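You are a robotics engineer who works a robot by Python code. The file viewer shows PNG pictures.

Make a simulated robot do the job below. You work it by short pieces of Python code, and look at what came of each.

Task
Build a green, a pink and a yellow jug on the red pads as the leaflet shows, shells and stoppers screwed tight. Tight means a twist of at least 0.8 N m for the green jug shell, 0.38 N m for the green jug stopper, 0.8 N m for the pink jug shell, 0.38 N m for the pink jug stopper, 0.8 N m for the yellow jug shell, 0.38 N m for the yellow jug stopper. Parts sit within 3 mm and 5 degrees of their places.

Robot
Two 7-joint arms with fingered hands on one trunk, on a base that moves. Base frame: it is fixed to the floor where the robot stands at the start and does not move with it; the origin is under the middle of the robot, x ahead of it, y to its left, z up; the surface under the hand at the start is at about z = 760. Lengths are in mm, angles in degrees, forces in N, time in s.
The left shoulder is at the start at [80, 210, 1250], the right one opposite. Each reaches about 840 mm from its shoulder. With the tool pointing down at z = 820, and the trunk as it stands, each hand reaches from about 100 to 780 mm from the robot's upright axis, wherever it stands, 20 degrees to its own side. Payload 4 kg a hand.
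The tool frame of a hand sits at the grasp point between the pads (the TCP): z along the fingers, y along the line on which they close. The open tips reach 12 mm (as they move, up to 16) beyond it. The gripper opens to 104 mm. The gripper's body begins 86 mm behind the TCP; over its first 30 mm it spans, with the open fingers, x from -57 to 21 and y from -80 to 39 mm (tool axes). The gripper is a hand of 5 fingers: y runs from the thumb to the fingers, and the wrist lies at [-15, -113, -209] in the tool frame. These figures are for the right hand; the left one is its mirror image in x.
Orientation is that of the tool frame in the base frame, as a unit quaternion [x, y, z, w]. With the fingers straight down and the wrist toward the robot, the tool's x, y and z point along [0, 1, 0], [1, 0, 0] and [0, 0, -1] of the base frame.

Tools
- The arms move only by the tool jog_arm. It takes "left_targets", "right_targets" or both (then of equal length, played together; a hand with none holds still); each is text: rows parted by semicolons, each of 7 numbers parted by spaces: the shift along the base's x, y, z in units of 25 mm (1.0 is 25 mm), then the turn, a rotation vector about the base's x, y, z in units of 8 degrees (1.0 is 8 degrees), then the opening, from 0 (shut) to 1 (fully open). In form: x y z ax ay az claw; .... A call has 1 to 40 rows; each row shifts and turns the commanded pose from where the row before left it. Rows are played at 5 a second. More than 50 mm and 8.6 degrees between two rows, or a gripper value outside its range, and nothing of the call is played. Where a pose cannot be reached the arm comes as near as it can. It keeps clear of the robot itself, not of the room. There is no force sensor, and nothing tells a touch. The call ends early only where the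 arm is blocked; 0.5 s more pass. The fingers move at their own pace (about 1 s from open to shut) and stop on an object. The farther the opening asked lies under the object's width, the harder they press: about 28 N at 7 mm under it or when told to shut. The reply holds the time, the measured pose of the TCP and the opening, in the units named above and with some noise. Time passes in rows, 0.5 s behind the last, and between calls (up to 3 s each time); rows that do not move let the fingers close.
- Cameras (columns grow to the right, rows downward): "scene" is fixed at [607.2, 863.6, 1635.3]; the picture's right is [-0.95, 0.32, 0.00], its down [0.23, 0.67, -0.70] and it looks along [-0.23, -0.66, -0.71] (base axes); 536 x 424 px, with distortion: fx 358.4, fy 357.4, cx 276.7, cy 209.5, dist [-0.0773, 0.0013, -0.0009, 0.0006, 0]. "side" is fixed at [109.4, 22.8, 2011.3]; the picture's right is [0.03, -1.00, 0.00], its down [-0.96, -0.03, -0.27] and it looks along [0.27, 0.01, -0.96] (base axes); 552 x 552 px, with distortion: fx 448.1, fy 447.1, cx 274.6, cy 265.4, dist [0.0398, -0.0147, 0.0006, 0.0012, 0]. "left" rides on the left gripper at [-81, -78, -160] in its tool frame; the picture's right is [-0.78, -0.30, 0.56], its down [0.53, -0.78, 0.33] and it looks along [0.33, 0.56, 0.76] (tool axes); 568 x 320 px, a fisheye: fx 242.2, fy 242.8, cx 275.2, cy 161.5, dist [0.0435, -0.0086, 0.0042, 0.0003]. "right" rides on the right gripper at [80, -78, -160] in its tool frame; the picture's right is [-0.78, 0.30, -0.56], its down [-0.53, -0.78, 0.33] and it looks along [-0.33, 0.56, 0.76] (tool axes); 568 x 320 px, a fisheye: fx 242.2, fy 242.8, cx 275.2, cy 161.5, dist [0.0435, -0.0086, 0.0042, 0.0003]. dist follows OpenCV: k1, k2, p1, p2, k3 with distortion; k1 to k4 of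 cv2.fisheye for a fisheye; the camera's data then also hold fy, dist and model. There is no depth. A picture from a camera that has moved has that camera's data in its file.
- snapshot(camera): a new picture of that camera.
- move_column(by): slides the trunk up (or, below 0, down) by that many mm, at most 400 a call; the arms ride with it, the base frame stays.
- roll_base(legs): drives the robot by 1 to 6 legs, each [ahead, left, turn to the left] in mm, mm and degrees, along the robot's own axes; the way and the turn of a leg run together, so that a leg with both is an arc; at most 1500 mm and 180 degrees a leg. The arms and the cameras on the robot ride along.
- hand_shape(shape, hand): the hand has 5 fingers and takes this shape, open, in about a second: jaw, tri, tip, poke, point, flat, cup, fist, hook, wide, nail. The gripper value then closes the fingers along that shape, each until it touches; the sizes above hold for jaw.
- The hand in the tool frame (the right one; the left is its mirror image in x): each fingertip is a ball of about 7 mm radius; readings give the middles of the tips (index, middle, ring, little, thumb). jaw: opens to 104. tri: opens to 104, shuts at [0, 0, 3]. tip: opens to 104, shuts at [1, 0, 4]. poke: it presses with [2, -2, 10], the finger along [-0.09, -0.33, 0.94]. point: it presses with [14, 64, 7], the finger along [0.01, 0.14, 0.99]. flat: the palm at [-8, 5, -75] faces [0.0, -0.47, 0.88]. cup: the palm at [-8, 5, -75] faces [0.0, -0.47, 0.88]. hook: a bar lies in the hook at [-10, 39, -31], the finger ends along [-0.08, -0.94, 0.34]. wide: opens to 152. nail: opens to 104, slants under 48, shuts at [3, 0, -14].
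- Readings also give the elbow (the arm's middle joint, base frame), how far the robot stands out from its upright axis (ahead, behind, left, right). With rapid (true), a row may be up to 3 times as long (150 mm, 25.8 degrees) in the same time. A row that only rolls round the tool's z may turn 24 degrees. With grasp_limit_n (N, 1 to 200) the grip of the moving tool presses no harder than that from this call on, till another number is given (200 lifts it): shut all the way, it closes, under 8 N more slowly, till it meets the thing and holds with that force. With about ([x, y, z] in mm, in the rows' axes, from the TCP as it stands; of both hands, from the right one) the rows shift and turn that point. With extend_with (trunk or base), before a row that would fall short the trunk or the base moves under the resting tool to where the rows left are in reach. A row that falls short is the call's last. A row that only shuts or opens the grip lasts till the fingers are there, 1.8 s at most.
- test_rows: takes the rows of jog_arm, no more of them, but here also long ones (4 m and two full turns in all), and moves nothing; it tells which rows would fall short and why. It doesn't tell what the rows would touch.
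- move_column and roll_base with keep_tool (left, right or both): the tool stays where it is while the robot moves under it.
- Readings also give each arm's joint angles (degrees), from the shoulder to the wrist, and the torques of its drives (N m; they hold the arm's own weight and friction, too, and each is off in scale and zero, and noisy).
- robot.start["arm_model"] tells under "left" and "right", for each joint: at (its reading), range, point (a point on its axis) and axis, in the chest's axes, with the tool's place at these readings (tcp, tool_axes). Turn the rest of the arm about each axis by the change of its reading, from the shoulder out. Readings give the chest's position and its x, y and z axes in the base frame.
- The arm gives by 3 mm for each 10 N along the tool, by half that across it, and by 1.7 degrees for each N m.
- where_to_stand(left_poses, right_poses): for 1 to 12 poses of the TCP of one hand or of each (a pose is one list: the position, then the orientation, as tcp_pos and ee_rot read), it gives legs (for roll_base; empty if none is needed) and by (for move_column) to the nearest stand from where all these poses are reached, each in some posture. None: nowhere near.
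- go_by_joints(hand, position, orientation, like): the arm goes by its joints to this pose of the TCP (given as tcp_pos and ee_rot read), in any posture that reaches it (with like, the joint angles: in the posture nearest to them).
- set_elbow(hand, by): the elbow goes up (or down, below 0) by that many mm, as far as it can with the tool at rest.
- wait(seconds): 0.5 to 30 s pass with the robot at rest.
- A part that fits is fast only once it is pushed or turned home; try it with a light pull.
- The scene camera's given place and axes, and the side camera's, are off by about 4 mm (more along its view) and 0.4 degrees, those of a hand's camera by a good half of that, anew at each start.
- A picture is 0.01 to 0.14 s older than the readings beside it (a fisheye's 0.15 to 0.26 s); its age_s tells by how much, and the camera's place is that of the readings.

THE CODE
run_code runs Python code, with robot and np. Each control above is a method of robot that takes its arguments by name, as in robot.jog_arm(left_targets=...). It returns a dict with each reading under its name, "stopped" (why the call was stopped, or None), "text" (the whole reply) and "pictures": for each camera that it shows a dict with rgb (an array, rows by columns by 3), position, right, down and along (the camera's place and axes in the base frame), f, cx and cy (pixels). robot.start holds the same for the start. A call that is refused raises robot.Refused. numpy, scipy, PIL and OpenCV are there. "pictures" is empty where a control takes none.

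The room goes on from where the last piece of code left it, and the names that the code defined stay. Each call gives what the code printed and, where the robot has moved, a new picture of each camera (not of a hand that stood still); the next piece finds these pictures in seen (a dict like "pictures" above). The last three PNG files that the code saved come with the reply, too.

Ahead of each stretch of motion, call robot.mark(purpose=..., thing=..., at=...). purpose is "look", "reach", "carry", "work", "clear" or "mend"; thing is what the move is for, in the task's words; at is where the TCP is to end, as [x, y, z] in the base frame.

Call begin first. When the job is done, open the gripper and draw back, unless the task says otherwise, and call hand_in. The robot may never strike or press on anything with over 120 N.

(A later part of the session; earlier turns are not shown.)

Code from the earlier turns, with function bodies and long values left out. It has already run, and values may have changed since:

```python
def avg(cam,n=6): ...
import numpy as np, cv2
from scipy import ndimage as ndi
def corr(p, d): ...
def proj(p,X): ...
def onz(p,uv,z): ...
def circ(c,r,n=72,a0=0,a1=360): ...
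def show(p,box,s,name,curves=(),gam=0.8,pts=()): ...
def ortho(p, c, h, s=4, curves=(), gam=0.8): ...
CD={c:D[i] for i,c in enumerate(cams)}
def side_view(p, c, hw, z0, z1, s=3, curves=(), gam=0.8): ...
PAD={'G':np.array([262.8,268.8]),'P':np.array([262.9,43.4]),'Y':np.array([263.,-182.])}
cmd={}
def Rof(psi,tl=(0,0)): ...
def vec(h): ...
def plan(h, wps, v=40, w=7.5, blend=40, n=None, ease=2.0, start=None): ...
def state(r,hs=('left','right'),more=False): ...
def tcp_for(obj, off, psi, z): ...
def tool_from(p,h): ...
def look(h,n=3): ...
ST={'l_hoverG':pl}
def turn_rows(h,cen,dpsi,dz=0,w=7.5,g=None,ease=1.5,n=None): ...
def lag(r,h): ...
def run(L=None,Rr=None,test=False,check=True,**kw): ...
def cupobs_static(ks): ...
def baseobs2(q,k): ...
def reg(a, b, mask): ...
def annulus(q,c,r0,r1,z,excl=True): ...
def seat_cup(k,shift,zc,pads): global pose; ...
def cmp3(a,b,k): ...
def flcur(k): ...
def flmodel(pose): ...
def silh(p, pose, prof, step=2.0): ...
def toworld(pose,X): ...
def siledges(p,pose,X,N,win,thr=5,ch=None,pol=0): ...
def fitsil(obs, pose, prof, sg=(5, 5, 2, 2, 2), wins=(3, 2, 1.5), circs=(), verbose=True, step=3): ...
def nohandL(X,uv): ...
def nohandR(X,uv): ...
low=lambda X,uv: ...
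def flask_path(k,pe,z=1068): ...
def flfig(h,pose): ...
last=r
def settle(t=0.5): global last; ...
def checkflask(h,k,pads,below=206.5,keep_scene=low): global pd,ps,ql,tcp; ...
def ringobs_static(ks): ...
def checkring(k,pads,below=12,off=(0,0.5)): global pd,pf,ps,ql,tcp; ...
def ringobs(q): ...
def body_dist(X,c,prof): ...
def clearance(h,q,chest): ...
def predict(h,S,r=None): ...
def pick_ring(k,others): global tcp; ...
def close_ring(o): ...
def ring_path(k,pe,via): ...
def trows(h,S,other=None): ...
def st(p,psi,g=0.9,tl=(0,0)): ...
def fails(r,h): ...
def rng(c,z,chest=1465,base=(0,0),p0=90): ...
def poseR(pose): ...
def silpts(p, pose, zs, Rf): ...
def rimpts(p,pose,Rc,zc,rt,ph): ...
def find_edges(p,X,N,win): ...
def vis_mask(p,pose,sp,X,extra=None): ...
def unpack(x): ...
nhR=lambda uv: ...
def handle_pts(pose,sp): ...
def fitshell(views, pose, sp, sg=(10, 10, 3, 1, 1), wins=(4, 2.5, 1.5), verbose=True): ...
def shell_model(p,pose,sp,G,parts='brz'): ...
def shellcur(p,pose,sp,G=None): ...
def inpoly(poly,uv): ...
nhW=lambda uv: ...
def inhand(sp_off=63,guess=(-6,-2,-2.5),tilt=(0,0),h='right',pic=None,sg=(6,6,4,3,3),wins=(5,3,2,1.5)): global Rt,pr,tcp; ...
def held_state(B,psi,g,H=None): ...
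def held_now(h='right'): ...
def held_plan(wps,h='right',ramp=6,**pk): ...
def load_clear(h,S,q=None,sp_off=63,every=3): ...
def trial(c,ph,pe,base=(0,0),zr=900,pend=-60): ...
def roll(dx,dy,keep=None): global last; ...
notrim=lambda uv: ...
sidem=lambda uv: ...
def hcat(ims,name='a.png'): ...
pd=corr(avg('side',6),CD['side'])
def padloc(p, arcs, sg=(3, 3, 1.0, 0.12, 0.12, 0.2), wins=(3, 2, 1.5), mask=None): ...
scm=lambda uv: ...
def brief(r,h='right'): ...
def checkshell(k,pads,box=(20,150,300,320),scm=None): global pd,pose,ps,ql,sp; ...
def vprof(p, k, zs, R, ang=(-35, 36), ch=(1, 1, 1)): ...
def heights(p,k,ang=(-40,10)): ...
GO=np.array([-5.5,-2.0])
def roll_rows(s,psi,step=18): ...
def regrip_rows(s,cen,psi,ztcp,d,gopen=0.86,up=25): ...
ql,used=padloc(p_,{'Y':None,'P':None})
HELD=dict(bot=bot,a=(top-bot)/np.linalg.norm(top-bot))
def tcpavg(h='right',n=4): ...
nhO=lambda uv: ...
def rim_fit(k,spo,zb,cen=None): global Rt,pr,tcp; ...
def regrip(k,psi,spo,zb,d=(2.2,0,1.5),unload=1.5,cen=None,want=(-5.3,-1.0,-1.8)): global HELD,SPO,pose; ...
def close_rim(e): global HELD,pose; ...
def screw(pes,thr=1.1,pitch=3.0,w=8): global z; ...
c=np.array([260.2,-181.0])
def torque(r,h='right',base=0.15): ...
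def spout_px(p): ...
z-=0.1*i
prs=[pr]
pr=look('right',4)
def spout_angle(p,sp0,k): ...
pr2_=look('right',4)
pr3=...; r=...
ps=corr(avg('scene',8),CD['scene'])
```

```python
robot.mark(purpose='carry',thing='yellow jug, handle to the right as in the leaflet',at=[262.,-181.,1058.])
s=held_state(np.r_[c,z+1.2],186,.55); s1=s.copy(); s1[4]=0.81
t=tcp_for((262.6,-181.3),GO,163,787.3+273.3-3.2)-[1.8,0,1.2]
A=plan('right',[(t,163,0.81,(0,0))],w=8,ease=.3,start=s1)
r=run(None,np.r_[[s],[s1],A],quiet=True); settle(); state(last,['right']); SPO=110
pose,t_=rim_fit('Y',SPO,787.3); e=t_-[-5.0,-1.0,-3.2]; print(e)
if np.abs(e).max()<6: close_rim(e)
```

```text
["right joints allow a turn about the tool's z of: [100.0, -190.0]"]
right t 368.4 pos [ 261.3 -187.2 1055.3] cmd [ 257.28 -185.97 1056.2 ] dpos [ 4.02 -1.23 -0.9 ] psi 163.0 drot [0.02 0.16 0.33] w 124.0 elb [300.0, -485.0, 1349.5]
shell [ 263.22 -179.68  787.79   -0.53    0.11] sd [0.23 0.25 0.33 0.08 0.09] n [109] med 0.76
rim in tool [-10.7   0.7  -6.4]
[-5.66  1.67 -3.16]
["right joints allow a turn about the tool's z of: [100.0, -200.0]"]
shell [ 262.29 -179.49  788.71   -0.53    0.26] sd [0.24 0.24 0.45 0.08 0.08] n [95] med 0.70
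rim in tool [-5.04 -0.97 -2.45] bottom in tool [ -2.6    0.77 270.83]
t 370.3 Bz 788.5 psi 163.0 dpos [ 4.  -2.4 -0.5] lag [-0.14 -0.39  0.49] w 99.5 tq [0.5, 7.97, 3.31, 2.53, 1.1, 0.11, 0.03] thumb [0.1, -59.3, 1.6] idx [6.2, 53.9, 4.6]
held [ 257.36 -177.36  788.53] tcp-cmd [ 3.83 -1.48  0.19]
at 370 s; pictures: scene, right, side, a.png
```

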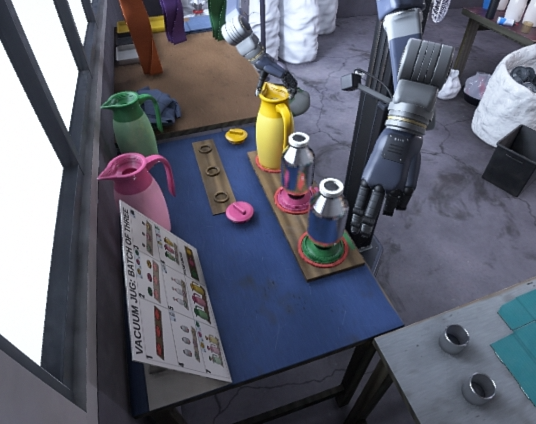

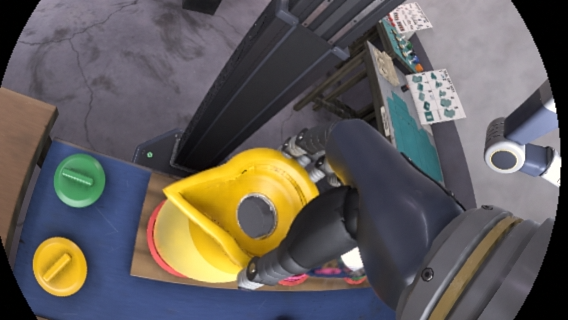

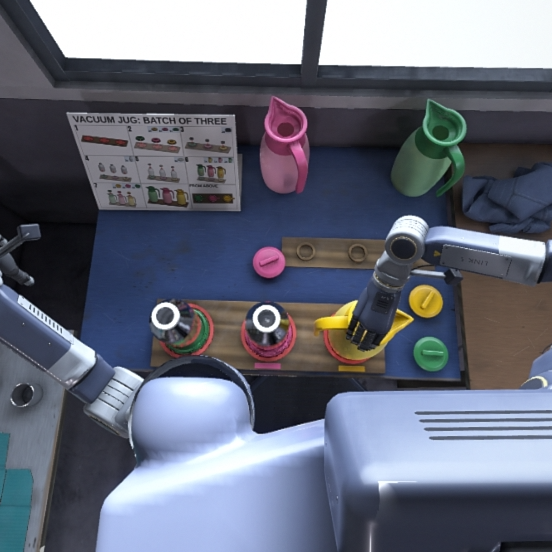

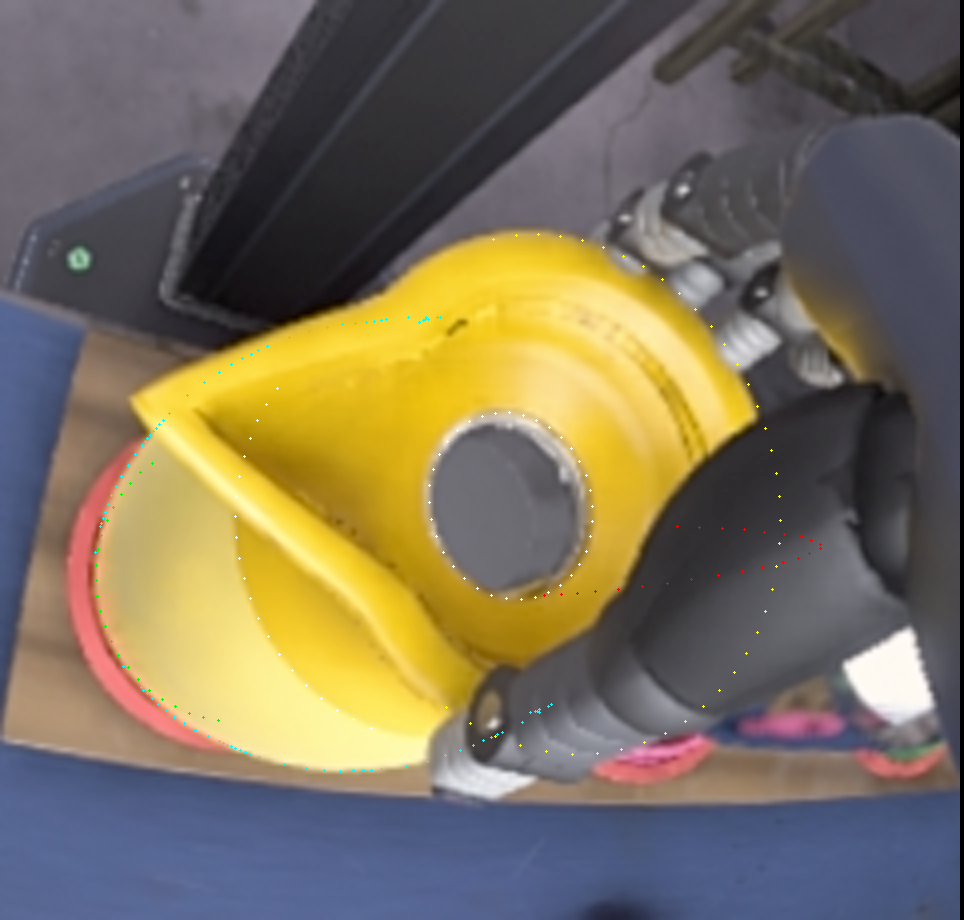

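```python
B=held_now(); c=np.array([260.0,-180.5])
S=held_plan([((B[0],B[1],B[2]+17),),((c[0],c[1],B[2]+17),351)],v=6,w=8,blend=3,ramp=4,ease=1.5)
r=run(None,S,quiet=True); settle(); brief(last)
o=checkshell('Y','YP',box=(60,90,330,320)); print(heights(ps,'Y'))
```

```text
["right joints allow a turn about the tool's z of: [290.0, -10.0]"]
t 376.8 Bz 805.5 psi 351.0 dpos [ 3.5 -0.9 -1.5] lag [-0.38  0.36 -0.17] w 99.9 tq [0.61, 10.28, 1.86, 3.25, -0.21, 1.38, 0.0] thumb [0.0, -57.9, 1.5] idx [6.2, 53.9, 4.6]
padloc [-2.25  3.24  5.09  0.04 -0.02  0.12] n [29, 48] med 1.06
shell [ 262.47 -180.21  799.53    0.22    0.01] sd [0.24 0.26 0.41 0.08 0.08] n [98] med 0.60
rim in tool [-3.32 -0.29 -2.3 ] bottom in tool [  1.15   2.53 270.95]
bottom rel pad [0.2 1.1] z by arm 805.8 tilt [0.22 0.01] | tcp d [ 1.6 -2.4 -5.8]
(np.float64(801.03), np.float64(796.57))
at 377 s; pictures: scene, right, side, a.png, b.png
```

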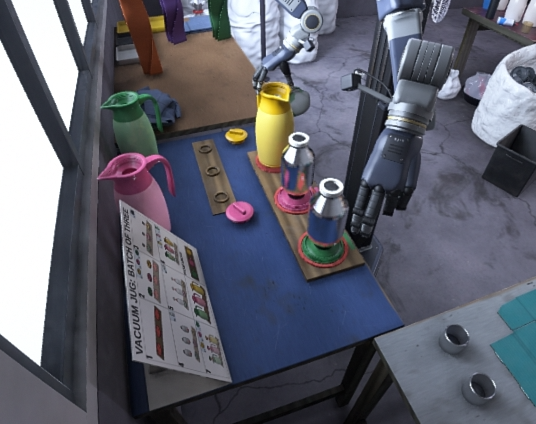

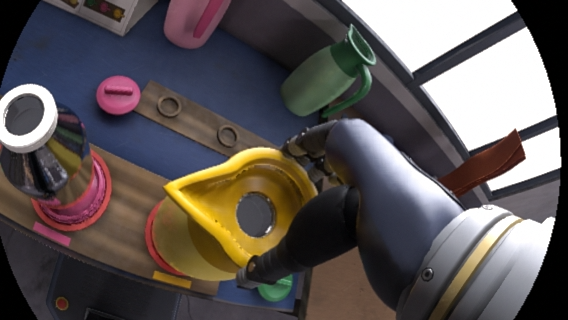

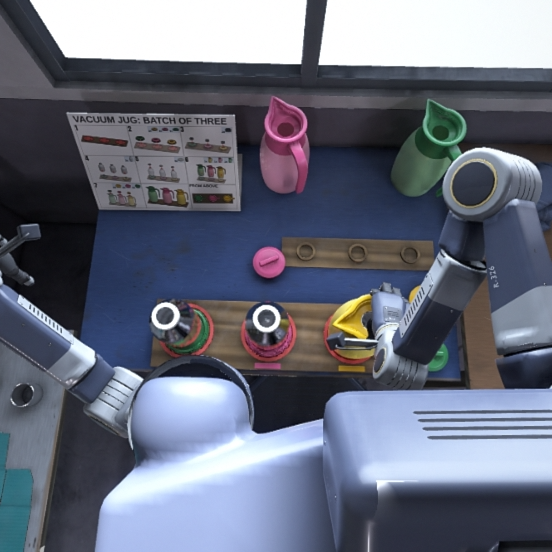

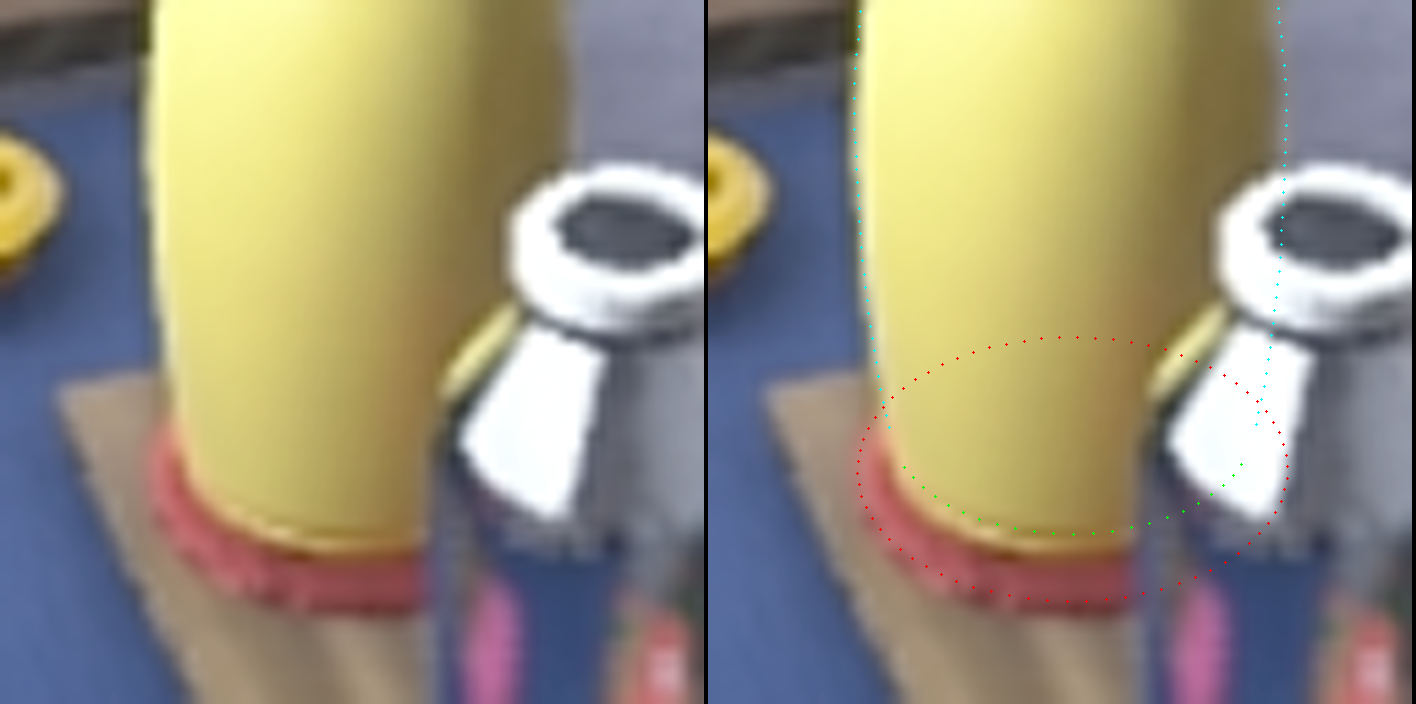

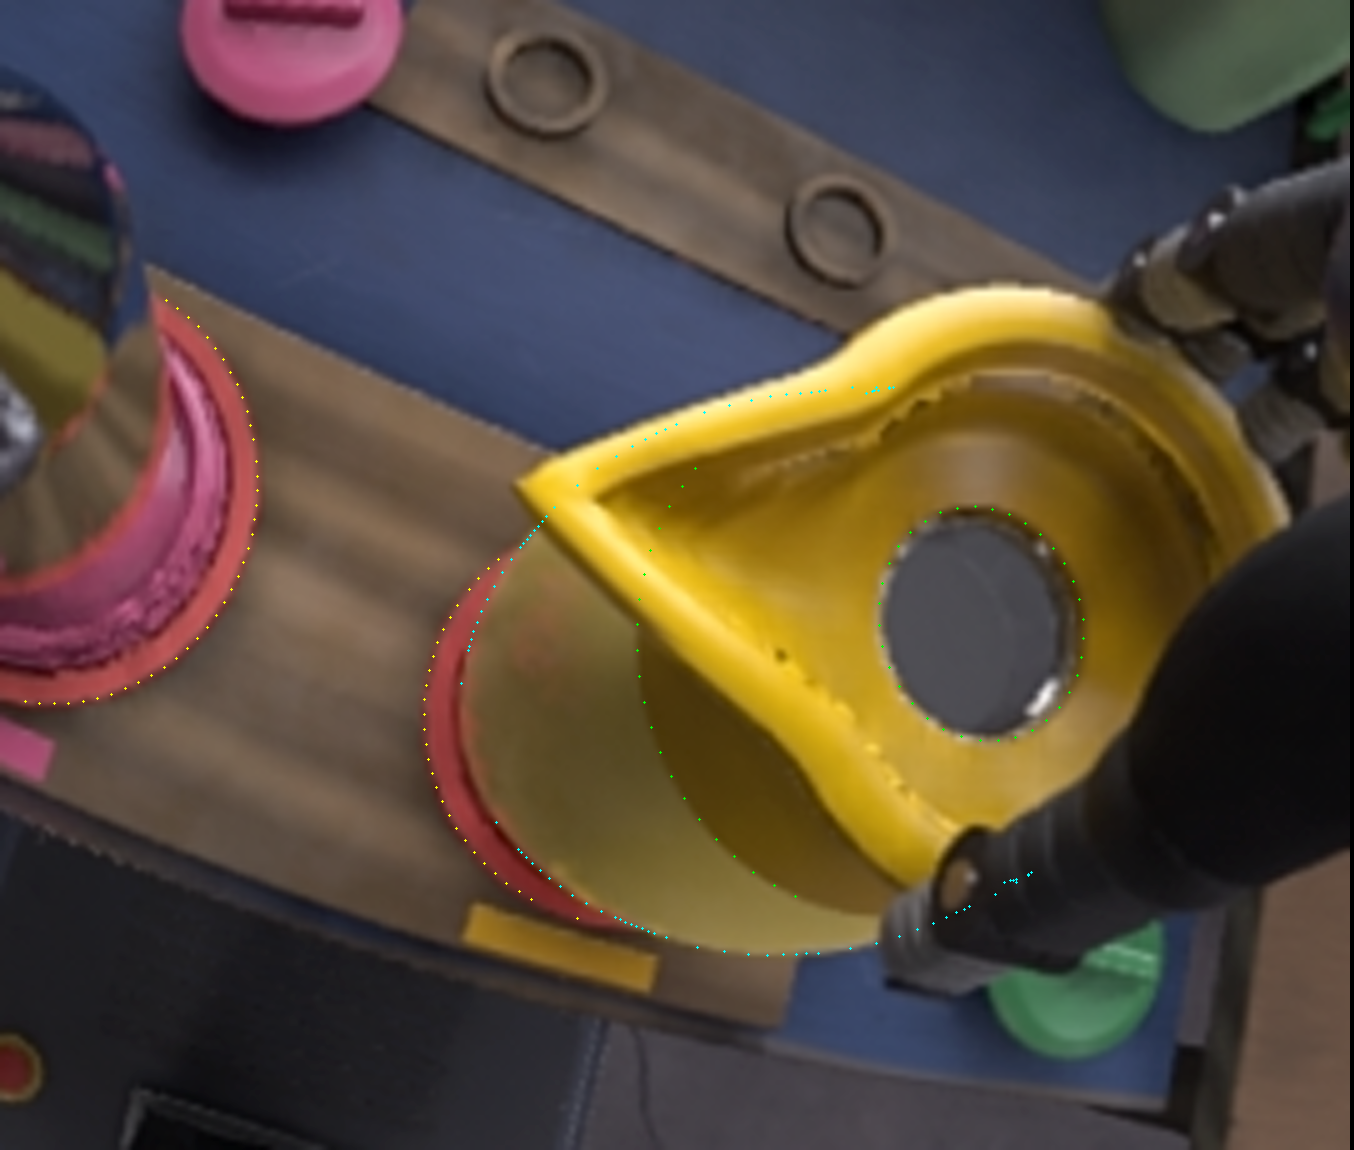

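```python
HELD=dict(bot=o[2],a=o[3]); print('spout',spout_angle(ql,105,'Y'))
B=held_now(); print(B)
S=held_plan([((B[0]-0.2,B[1]-0.6,B[2]-12),),((B[0]-0.2,B[1]-0.6,785.0),)],v=3.5,blend=2,ramp=2,ease=1)
# keep the tool's tilt as it is: the jug hangs level
S[:,5:7]=cmd['right']['tl']; S[:,:3]=np.array([cmd['right']['p']+np.array([-0.2,-0.6,0])*min(1,(i+1)/2)+[0,0,s_[2]-S[0,2]-1.5] for i,s_ in enumerate(S)])
print(S[:,:3].round(1))
r=run(None,S,quiet=True); brief(r)
ps=corr(avg('scene',8),CD['scene']); print(heights(ps,'Y'))
hcat([show(ps,(243,130,297,180),12,None,[],0.8)])
```

```text
spout [114.2 116.1 117.9]
[ 262.32 -177.08  805.36]
[[ 261.6 -176.  1074.8]
 [ 261.5 -176.3 1071.4]
 [ 261.5 -176.3 1068. ]
 [ 261.5 -176.3 1064.6]
 [ 261.5 -176.3 1061.2]
 [ 261.5 -176.3 1057.8]
 [ 261.5 -176.3 1056.2]]
["right joints allow a turn about the tool's z of: [290.0, -10.0]"]
t 378.5 Bz 785.2 psi 351.0 dpos [ 3.6 -0.1  7. ] lag [-0.18 -0.23  0.24] w 99.8 tq [0.76, 5.57, -0.77, 1.72, 0.6, -0.92, -0.24] thumb [-1.1, -58.7, 2.5] idx [6.7, 54.6, 3.9]
(np.float64(790.03), np.float64(794.73))
at 379 s; pictures: scene, right, side, a.png
```

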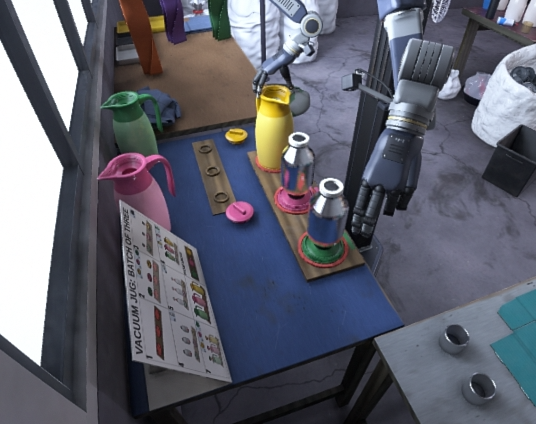

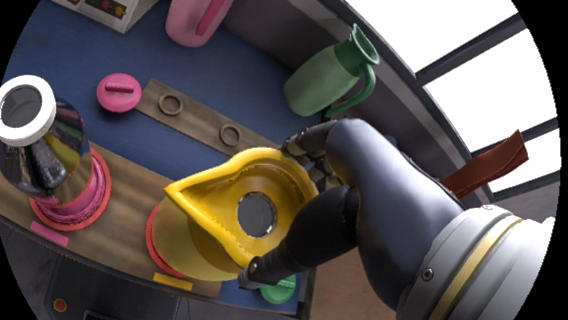

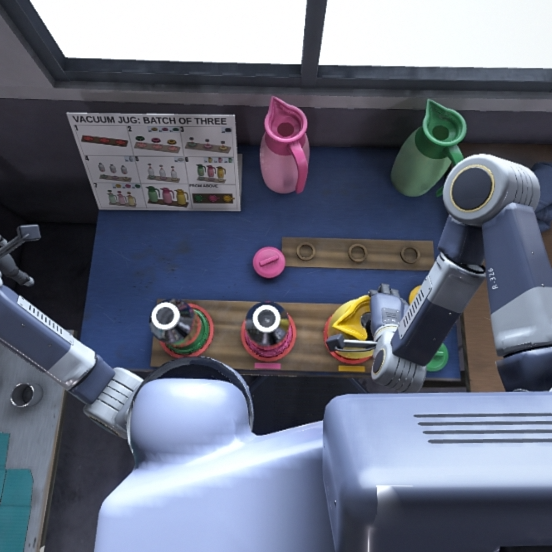

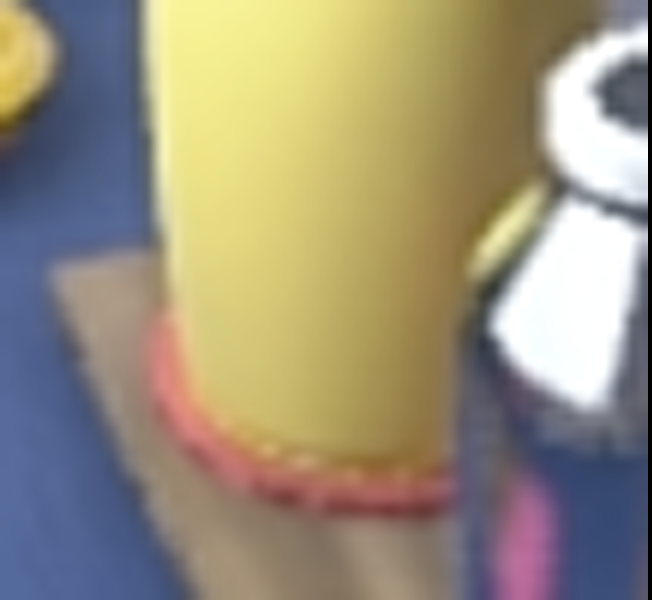

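```python
def turn_keep(dpsi,dz=0,dxy=(0,0),w=5):
    cen=cmd['right']['p']+Rof(cmd['right']['psi'],cmd['right']['tl'])@(HELD['bot']+273.3*HELD['a'])
    S=turn_rows('right',cen,dpsi,dz,w=w,ease=.3); f=np.linspace(0,1,len(S)+1)[1:,None]; S[:,:2]+=f*np.array(dxy); return S
for dpsi,dz in ((-12,1.5),(-12,0)):
    r=run(None,turn_keep(dpsi,dz),quiet=True); brief(r); ps=corr(avg('scene',6),CD['scene']); print(heights(ps,'Y'),np.round(torque(r),2))
    if lag(r,'right')[2]>1.3: break
settle(); o=checkshell('Y','YP',box=(60,90,330,320)); print('spout',spout_angle(ql,92,'Y'))
```

```text
["right joints allow a turn about the tool's z of: [280.0, -20.0]"]
t 379.6 Bz 786.7 psi 339.0 dpos [ 2.6 -0.7  3.9] lag [-0.16 -0.18  1.72] w 99.0 tq [1.9, 9.2, 1.6, 1.17, 0.16, 0.11, 0.48] thumb [-4.0, -59.0, 1.3] idx [8.3, 53.0, 4.1]
(np.float64(789.87), np.float64(795.78)) [0.92 0.6 ]
padloc [-0.91  2.98  4.22  0.1  -0.06 -0.19] n [29, 46] med 0.97
shell [ 262.97 -180.04  786.34    0.11    0.22] sd [0.28 0.31 0.42 0.09 0.09] n [100] med 0.78
rim in tool [-1.29 -0.38 -2.05] bottom in tool [  1.85   2.47 271.22]
bottom rel pad [0.7 1.2] z by arm 791.0 tilt [0.11 0.22] | tcp d [ 2.6 -3.  -0.1]
spout [101.  103.  104.8]
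at 380 s; pictures: scene, right, side, a.png, b.png
```

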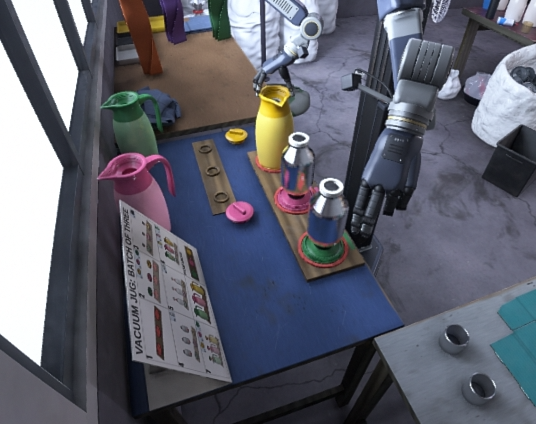

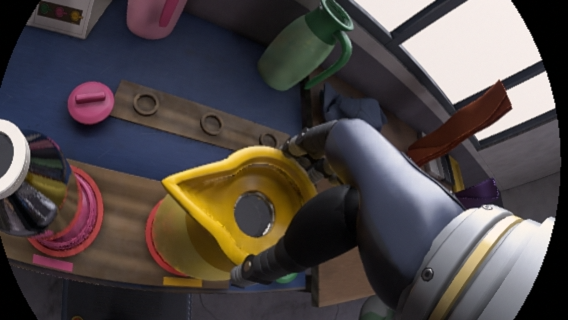

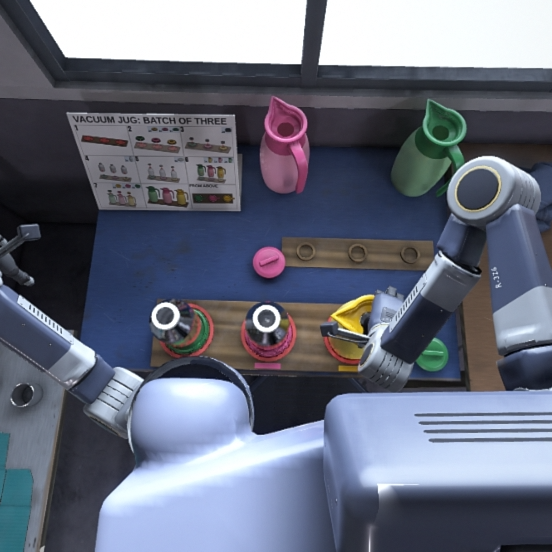

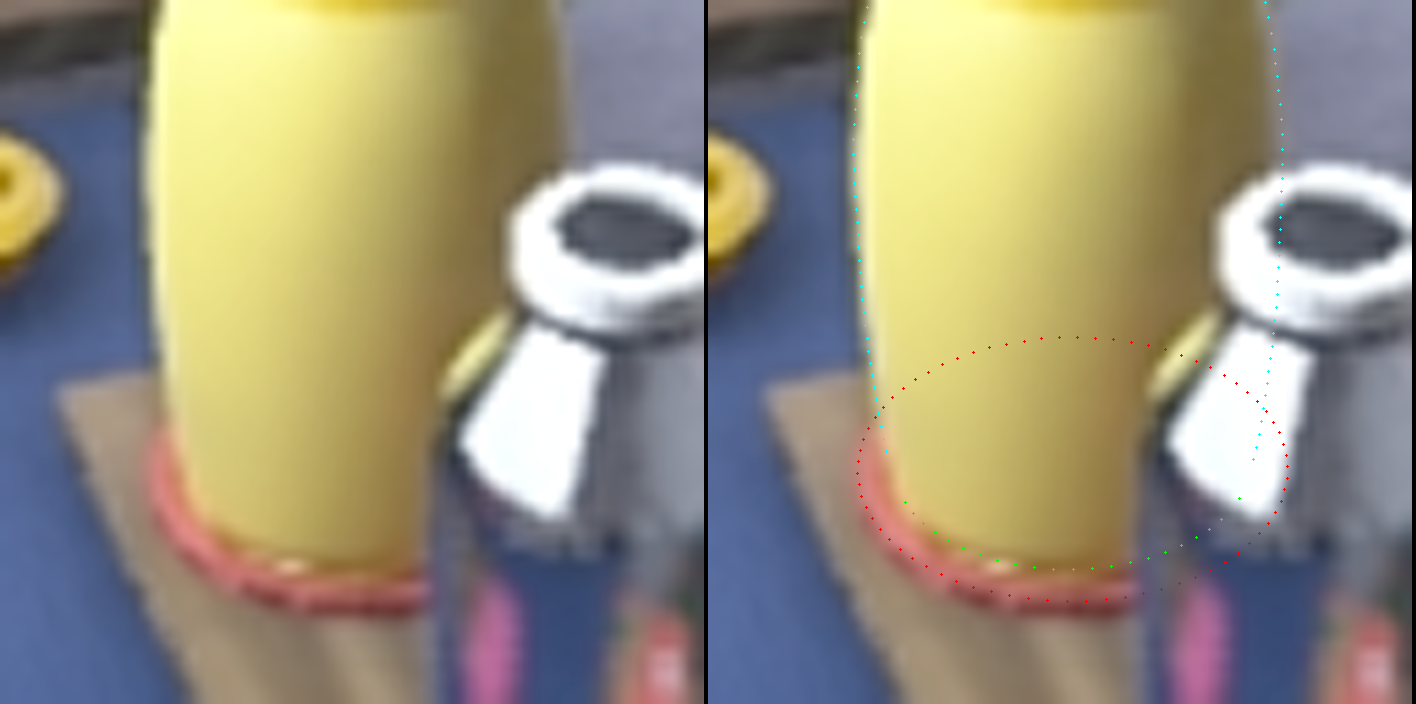

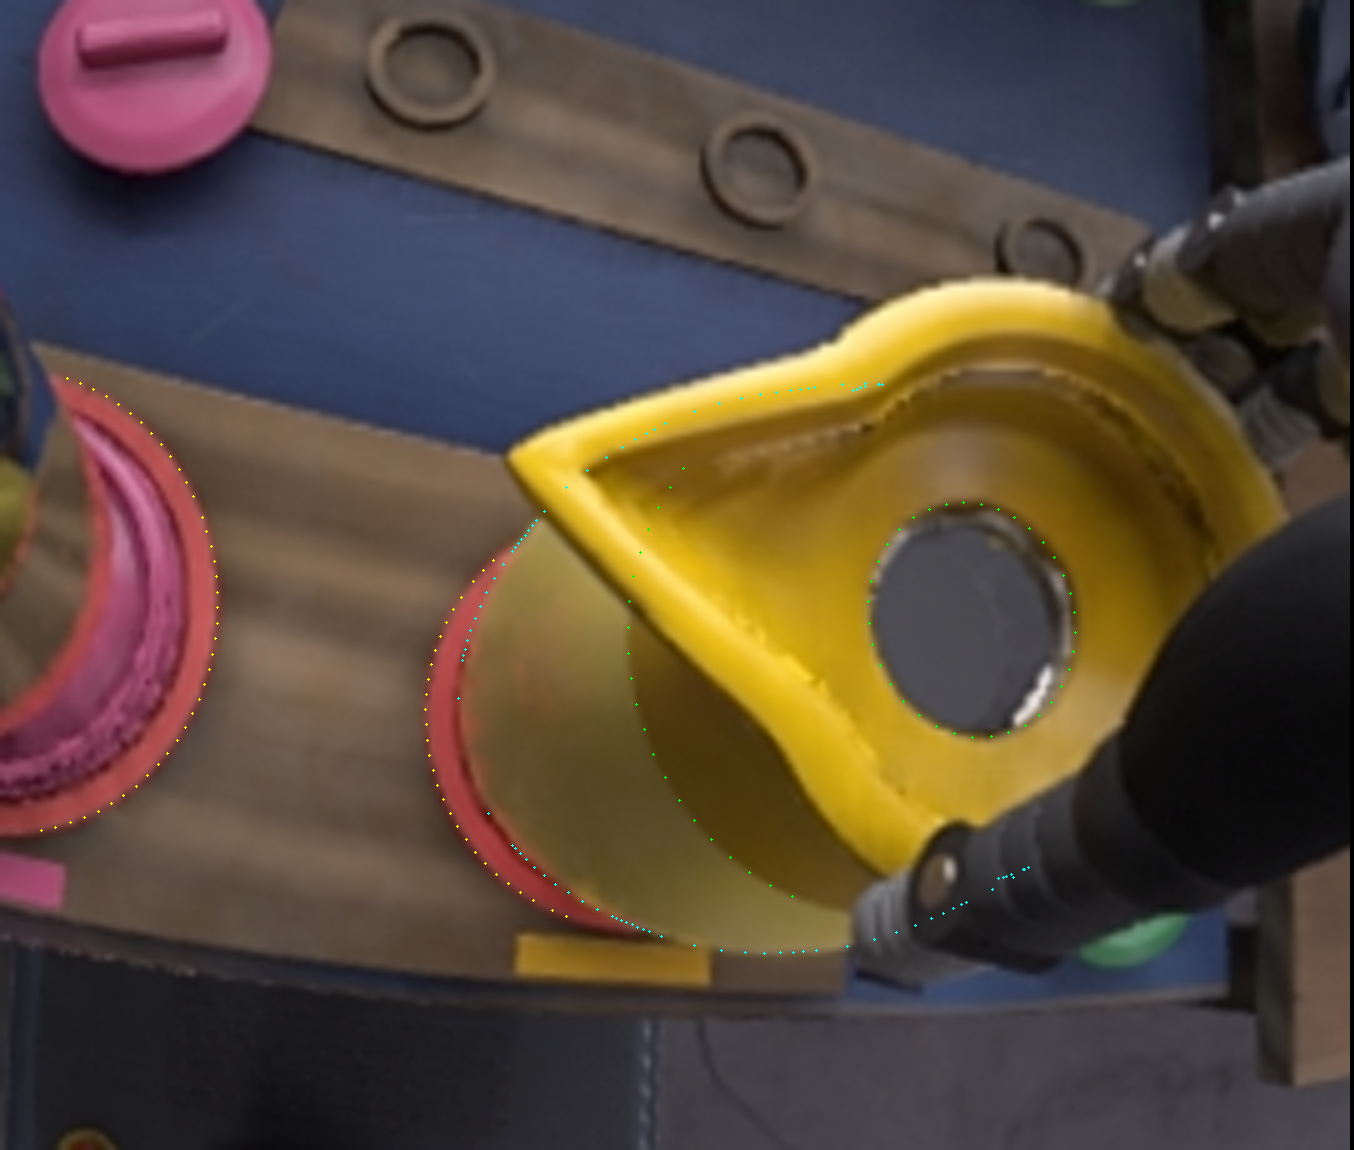

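```python
X=onz(pd,np.array([412.5,319.]),1063); print('tight state spout',X,np.degrees(np.arctan2(X[1]+181.3,X[0]-262.3)))
A=ortho(pd,(*PAD['Y'],1065),130,3,[circ((*PAD['Y'],1065),53),np.array([np.r_[PAD['Y']+d*np.array([np.cos(np.radians(a_)),np.sin(np.radians(a_))]),1065] for d in range(60,120,8) for a_ in (90,100,110)])],0.8)
Bq=ortho(ql,(*PAD['Y'],1061),130,3,[circ((*PAD['Y'],1061),53),np.array([np.r_[PAD['Y']+d*np.array([np.cos(np.radians(a_)),np.sin(np.radians(a_))]),1061] for d in range(60,120,8) for a_ in (90,100,110)])],0.8)
hcat([A,Bq])
ims=[side_view(ST[k],PAD['P'],85,775,795,5,[],0.8) for k in ('l_place2',)]+[side_view(ST['l_hoverG'],PAD['P'],85,775,795,5,[],0.8)]
hcat(ims,'b.png')
```

```text
tight state spout [ 265.25 -265.73 1063.  ] -87.99835873947887
at 380 s; pictures: a.png, b.png
```

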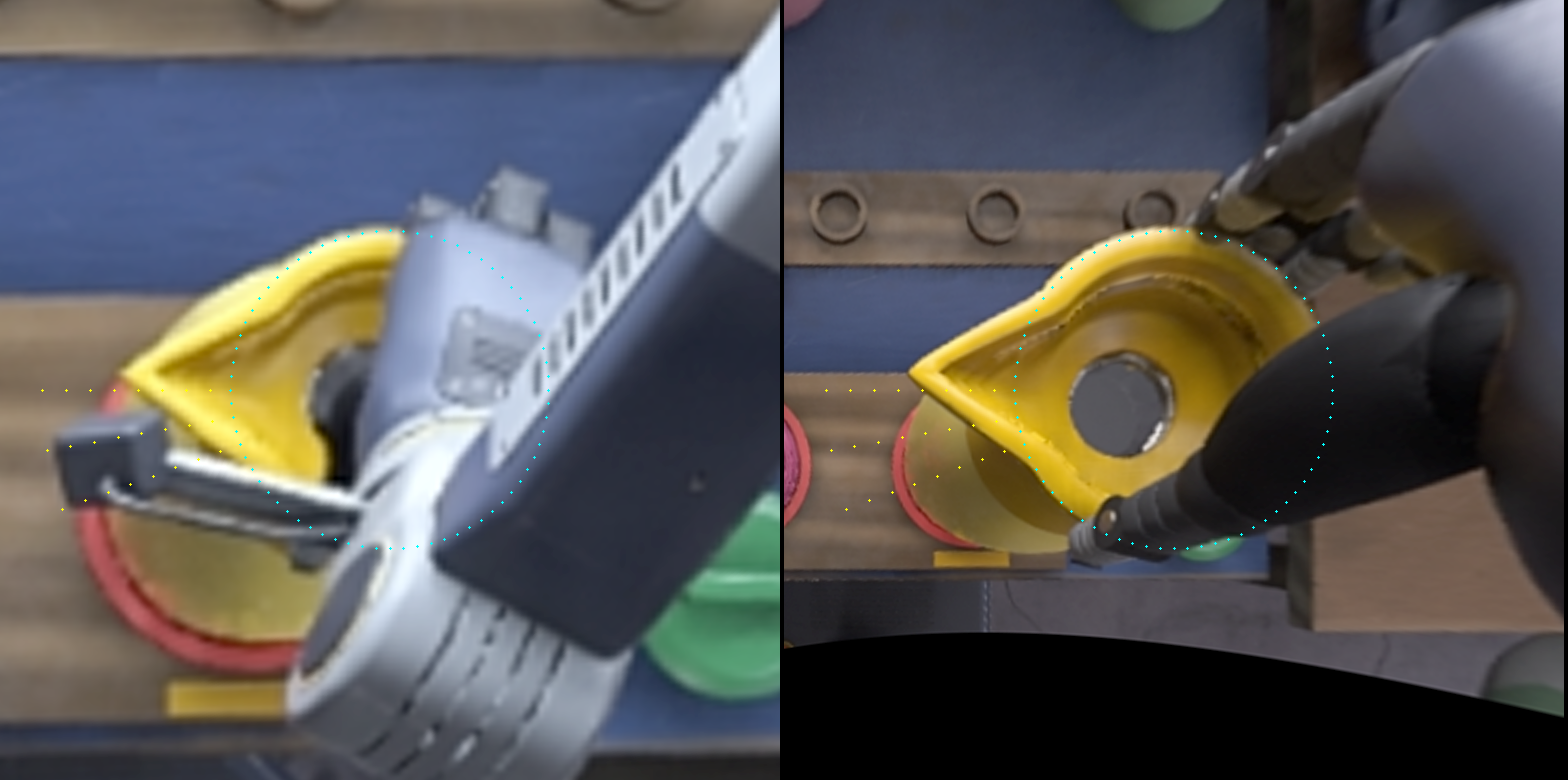

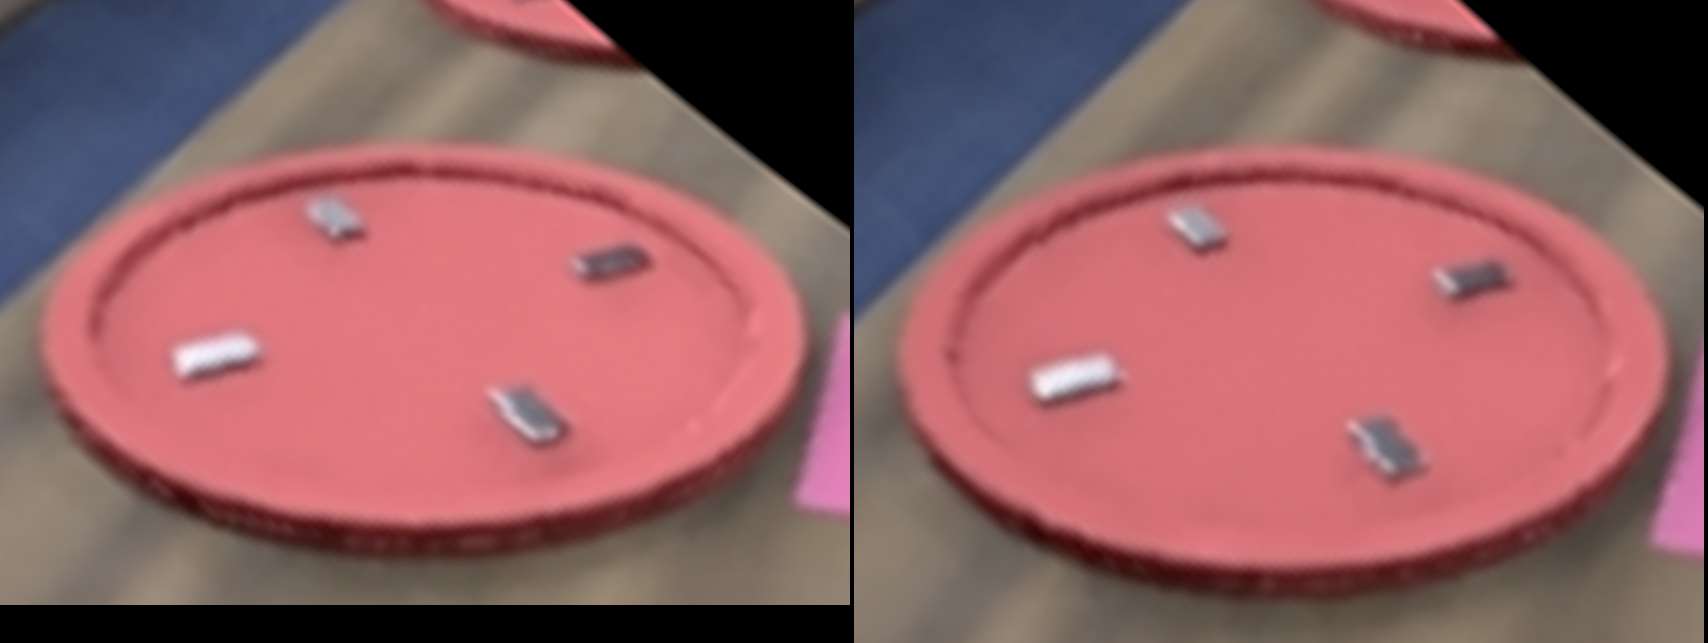

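```python
robot.mark(purpose='mend',thing='yellow jug',at=[262.,-181.,1058.])
HELD=dict(bot=o[2],a=o[3]); s0=vec('right')
def seq_keep(steps):
    # steps: (dpsi,dz,w) about the held thing's top
    keep={k:(v.copy() if hasattr(v,'copy') else v) for k,v in cmd['right'].items()}; out=[]
    for dpsi,dz,n in steps:
        cen=cmd['right']['p']+Rof(cmd['right']['psi'],cmd['right']['tl'])@(HELD['bot']+273.3*HELD['a'])
        S=turn_rows('right',cen,dpsi,dz,n=n,ease=.3); out.append(S); s=S[-1]; cmd['right']=dict(p=s[:3].copy(),psi=s[3],g=s[4],tl=s[5:7].copy())
    cmd['right']=keep; return np.concatenate(out)
S=seq_keep([(2,7,2),(18,0,3),(0,-9,3)])
r=run(None,S,quiet=True); brief(r); ps=corr(avg('scene',6),CD['scene']); print(heights(ps,'Y'))
hcat([show(ps,(243,130,297,180),12,None,[],0.8)])
```

```text
["right joints allow a turn about the tool's z of: [300.0, 0.0]"]
t 382.4 Bz 784.4 psi 359.0 dpos [1.9 1.3 6. ] lag [-0.22 -0.12  0.27] w 99.2 tq [0.62, 8.21, -0.15, 0.48, 0.24, 0.33, -0.12] thumb [-1.6, -59.3, 1.2] idx [6.1, 54.6, 4.0]
(np.float64(790.04), np.float64(797.13))
at 382 s; pictures: scene, right, side, a.png
```

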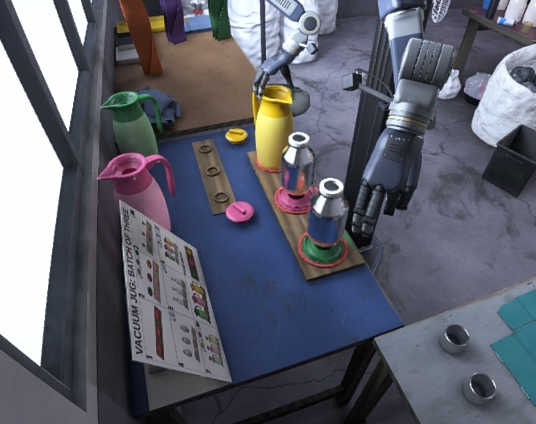

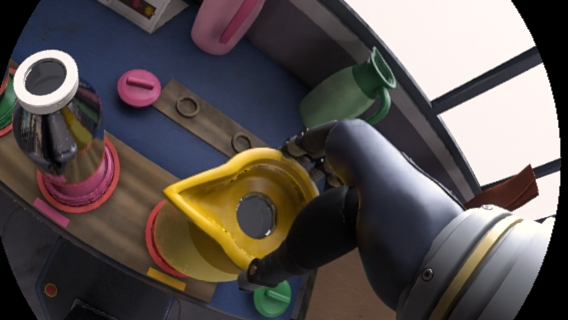

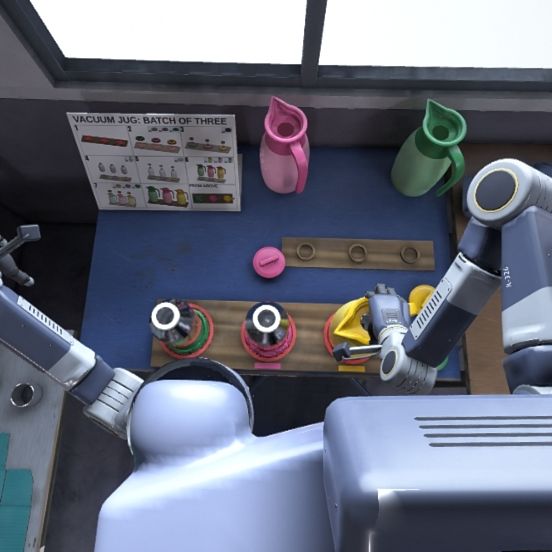

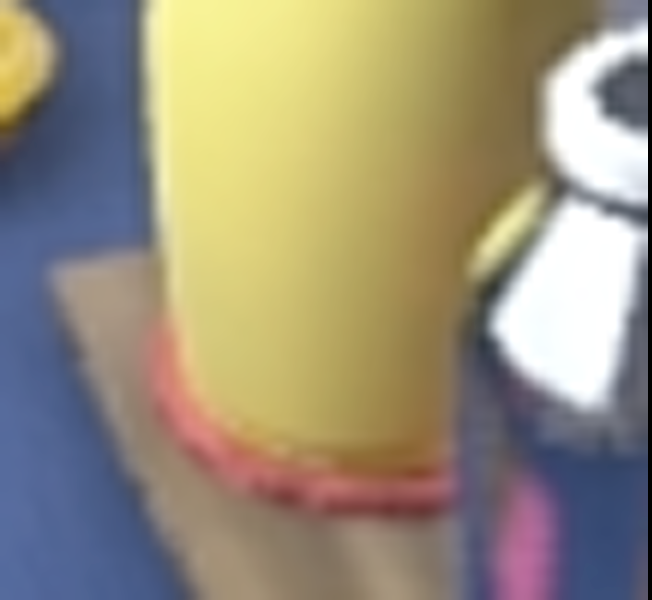

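```python
s=vec('right'); s[2]+=4.0; s1=s.copy(); s1[4]=0.82
r=run(None,np.array([s,s1]),quiet=True); settle(); brief(last)
ps=corr(avg('scene',12),CD['scene']); pd=corr(avg('side',10),CD['side']); print(heights(ps,'Y'))
p_=look('right',6); ql,used=padloc(p_,{'Y':None,'P':None}); SPO=106
pose,t_=rim_fit('Y',SPO,789.5)
pose2,E=fitshell([(ql,'brnhc',nhO,.4)],pose,359+SPO,sg=(10,10,5,1,1),wins=(3,2,1.5))
pose3,E=fitshell([(ps,'brc',scm,.3),(pd,'br',lambda uv: uv[:,0]<352,.3)],pose,359+SPO,sg=(10,10,5,1,1),wins=(2,1.5,1.2))
hcat([show(ps,(243,75,305,180),8,None,shellcur(ps,pose3,105)[:3],0.8),show(pd,(318,285,400,370),10,None,shellcur(pd,pose3,105)[:3]+[circ((*PAD['Y'],786),75),circ((*PAD['Y'],786),65.5)],0.8)])
```

```text
["right joints allow a turn about the tool's z of: [300.0, 0.0]"]
t 384.3 Bz 788.4 psi 359.0 dpos [ 2.5 -1.6 -0.6] lag [-0.38 -0.12  0.19] w 119.8 tq [0.47, 9.32, 1.85, 3.22, -0.23, 0.77, -0.07] thumb [-0.5, -70.3, -3.6] idx [6.3, 68.7, -1.8]
(np.float64(789.82), np.float64(796.16))
padloc [0.52 3.62 1.86 0.03 0.01 0.2 ] n [23, 49] med 1.08
shell [ 264.49 -179.01  788.55   -0.28   -1.36] sd [0.27 0.   0.29 0.03 0.09] n [108] med 0.82
rim in tool [-1.6 -6.6 -4.7]
shell [ 263.23 -181.58  786.21   -0.24   -1.43] sd [0.27 0.39 0.29 0.1  0.09] n [107] med 0.78
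shell [ 265.58 -182.35  788.08   -0.39   -1.74] sd [0.35 0.44 0.48 0.23 0.17] n [77, 31] med 0.61
at 384 s; pictures: scene, right, side, a.png
```

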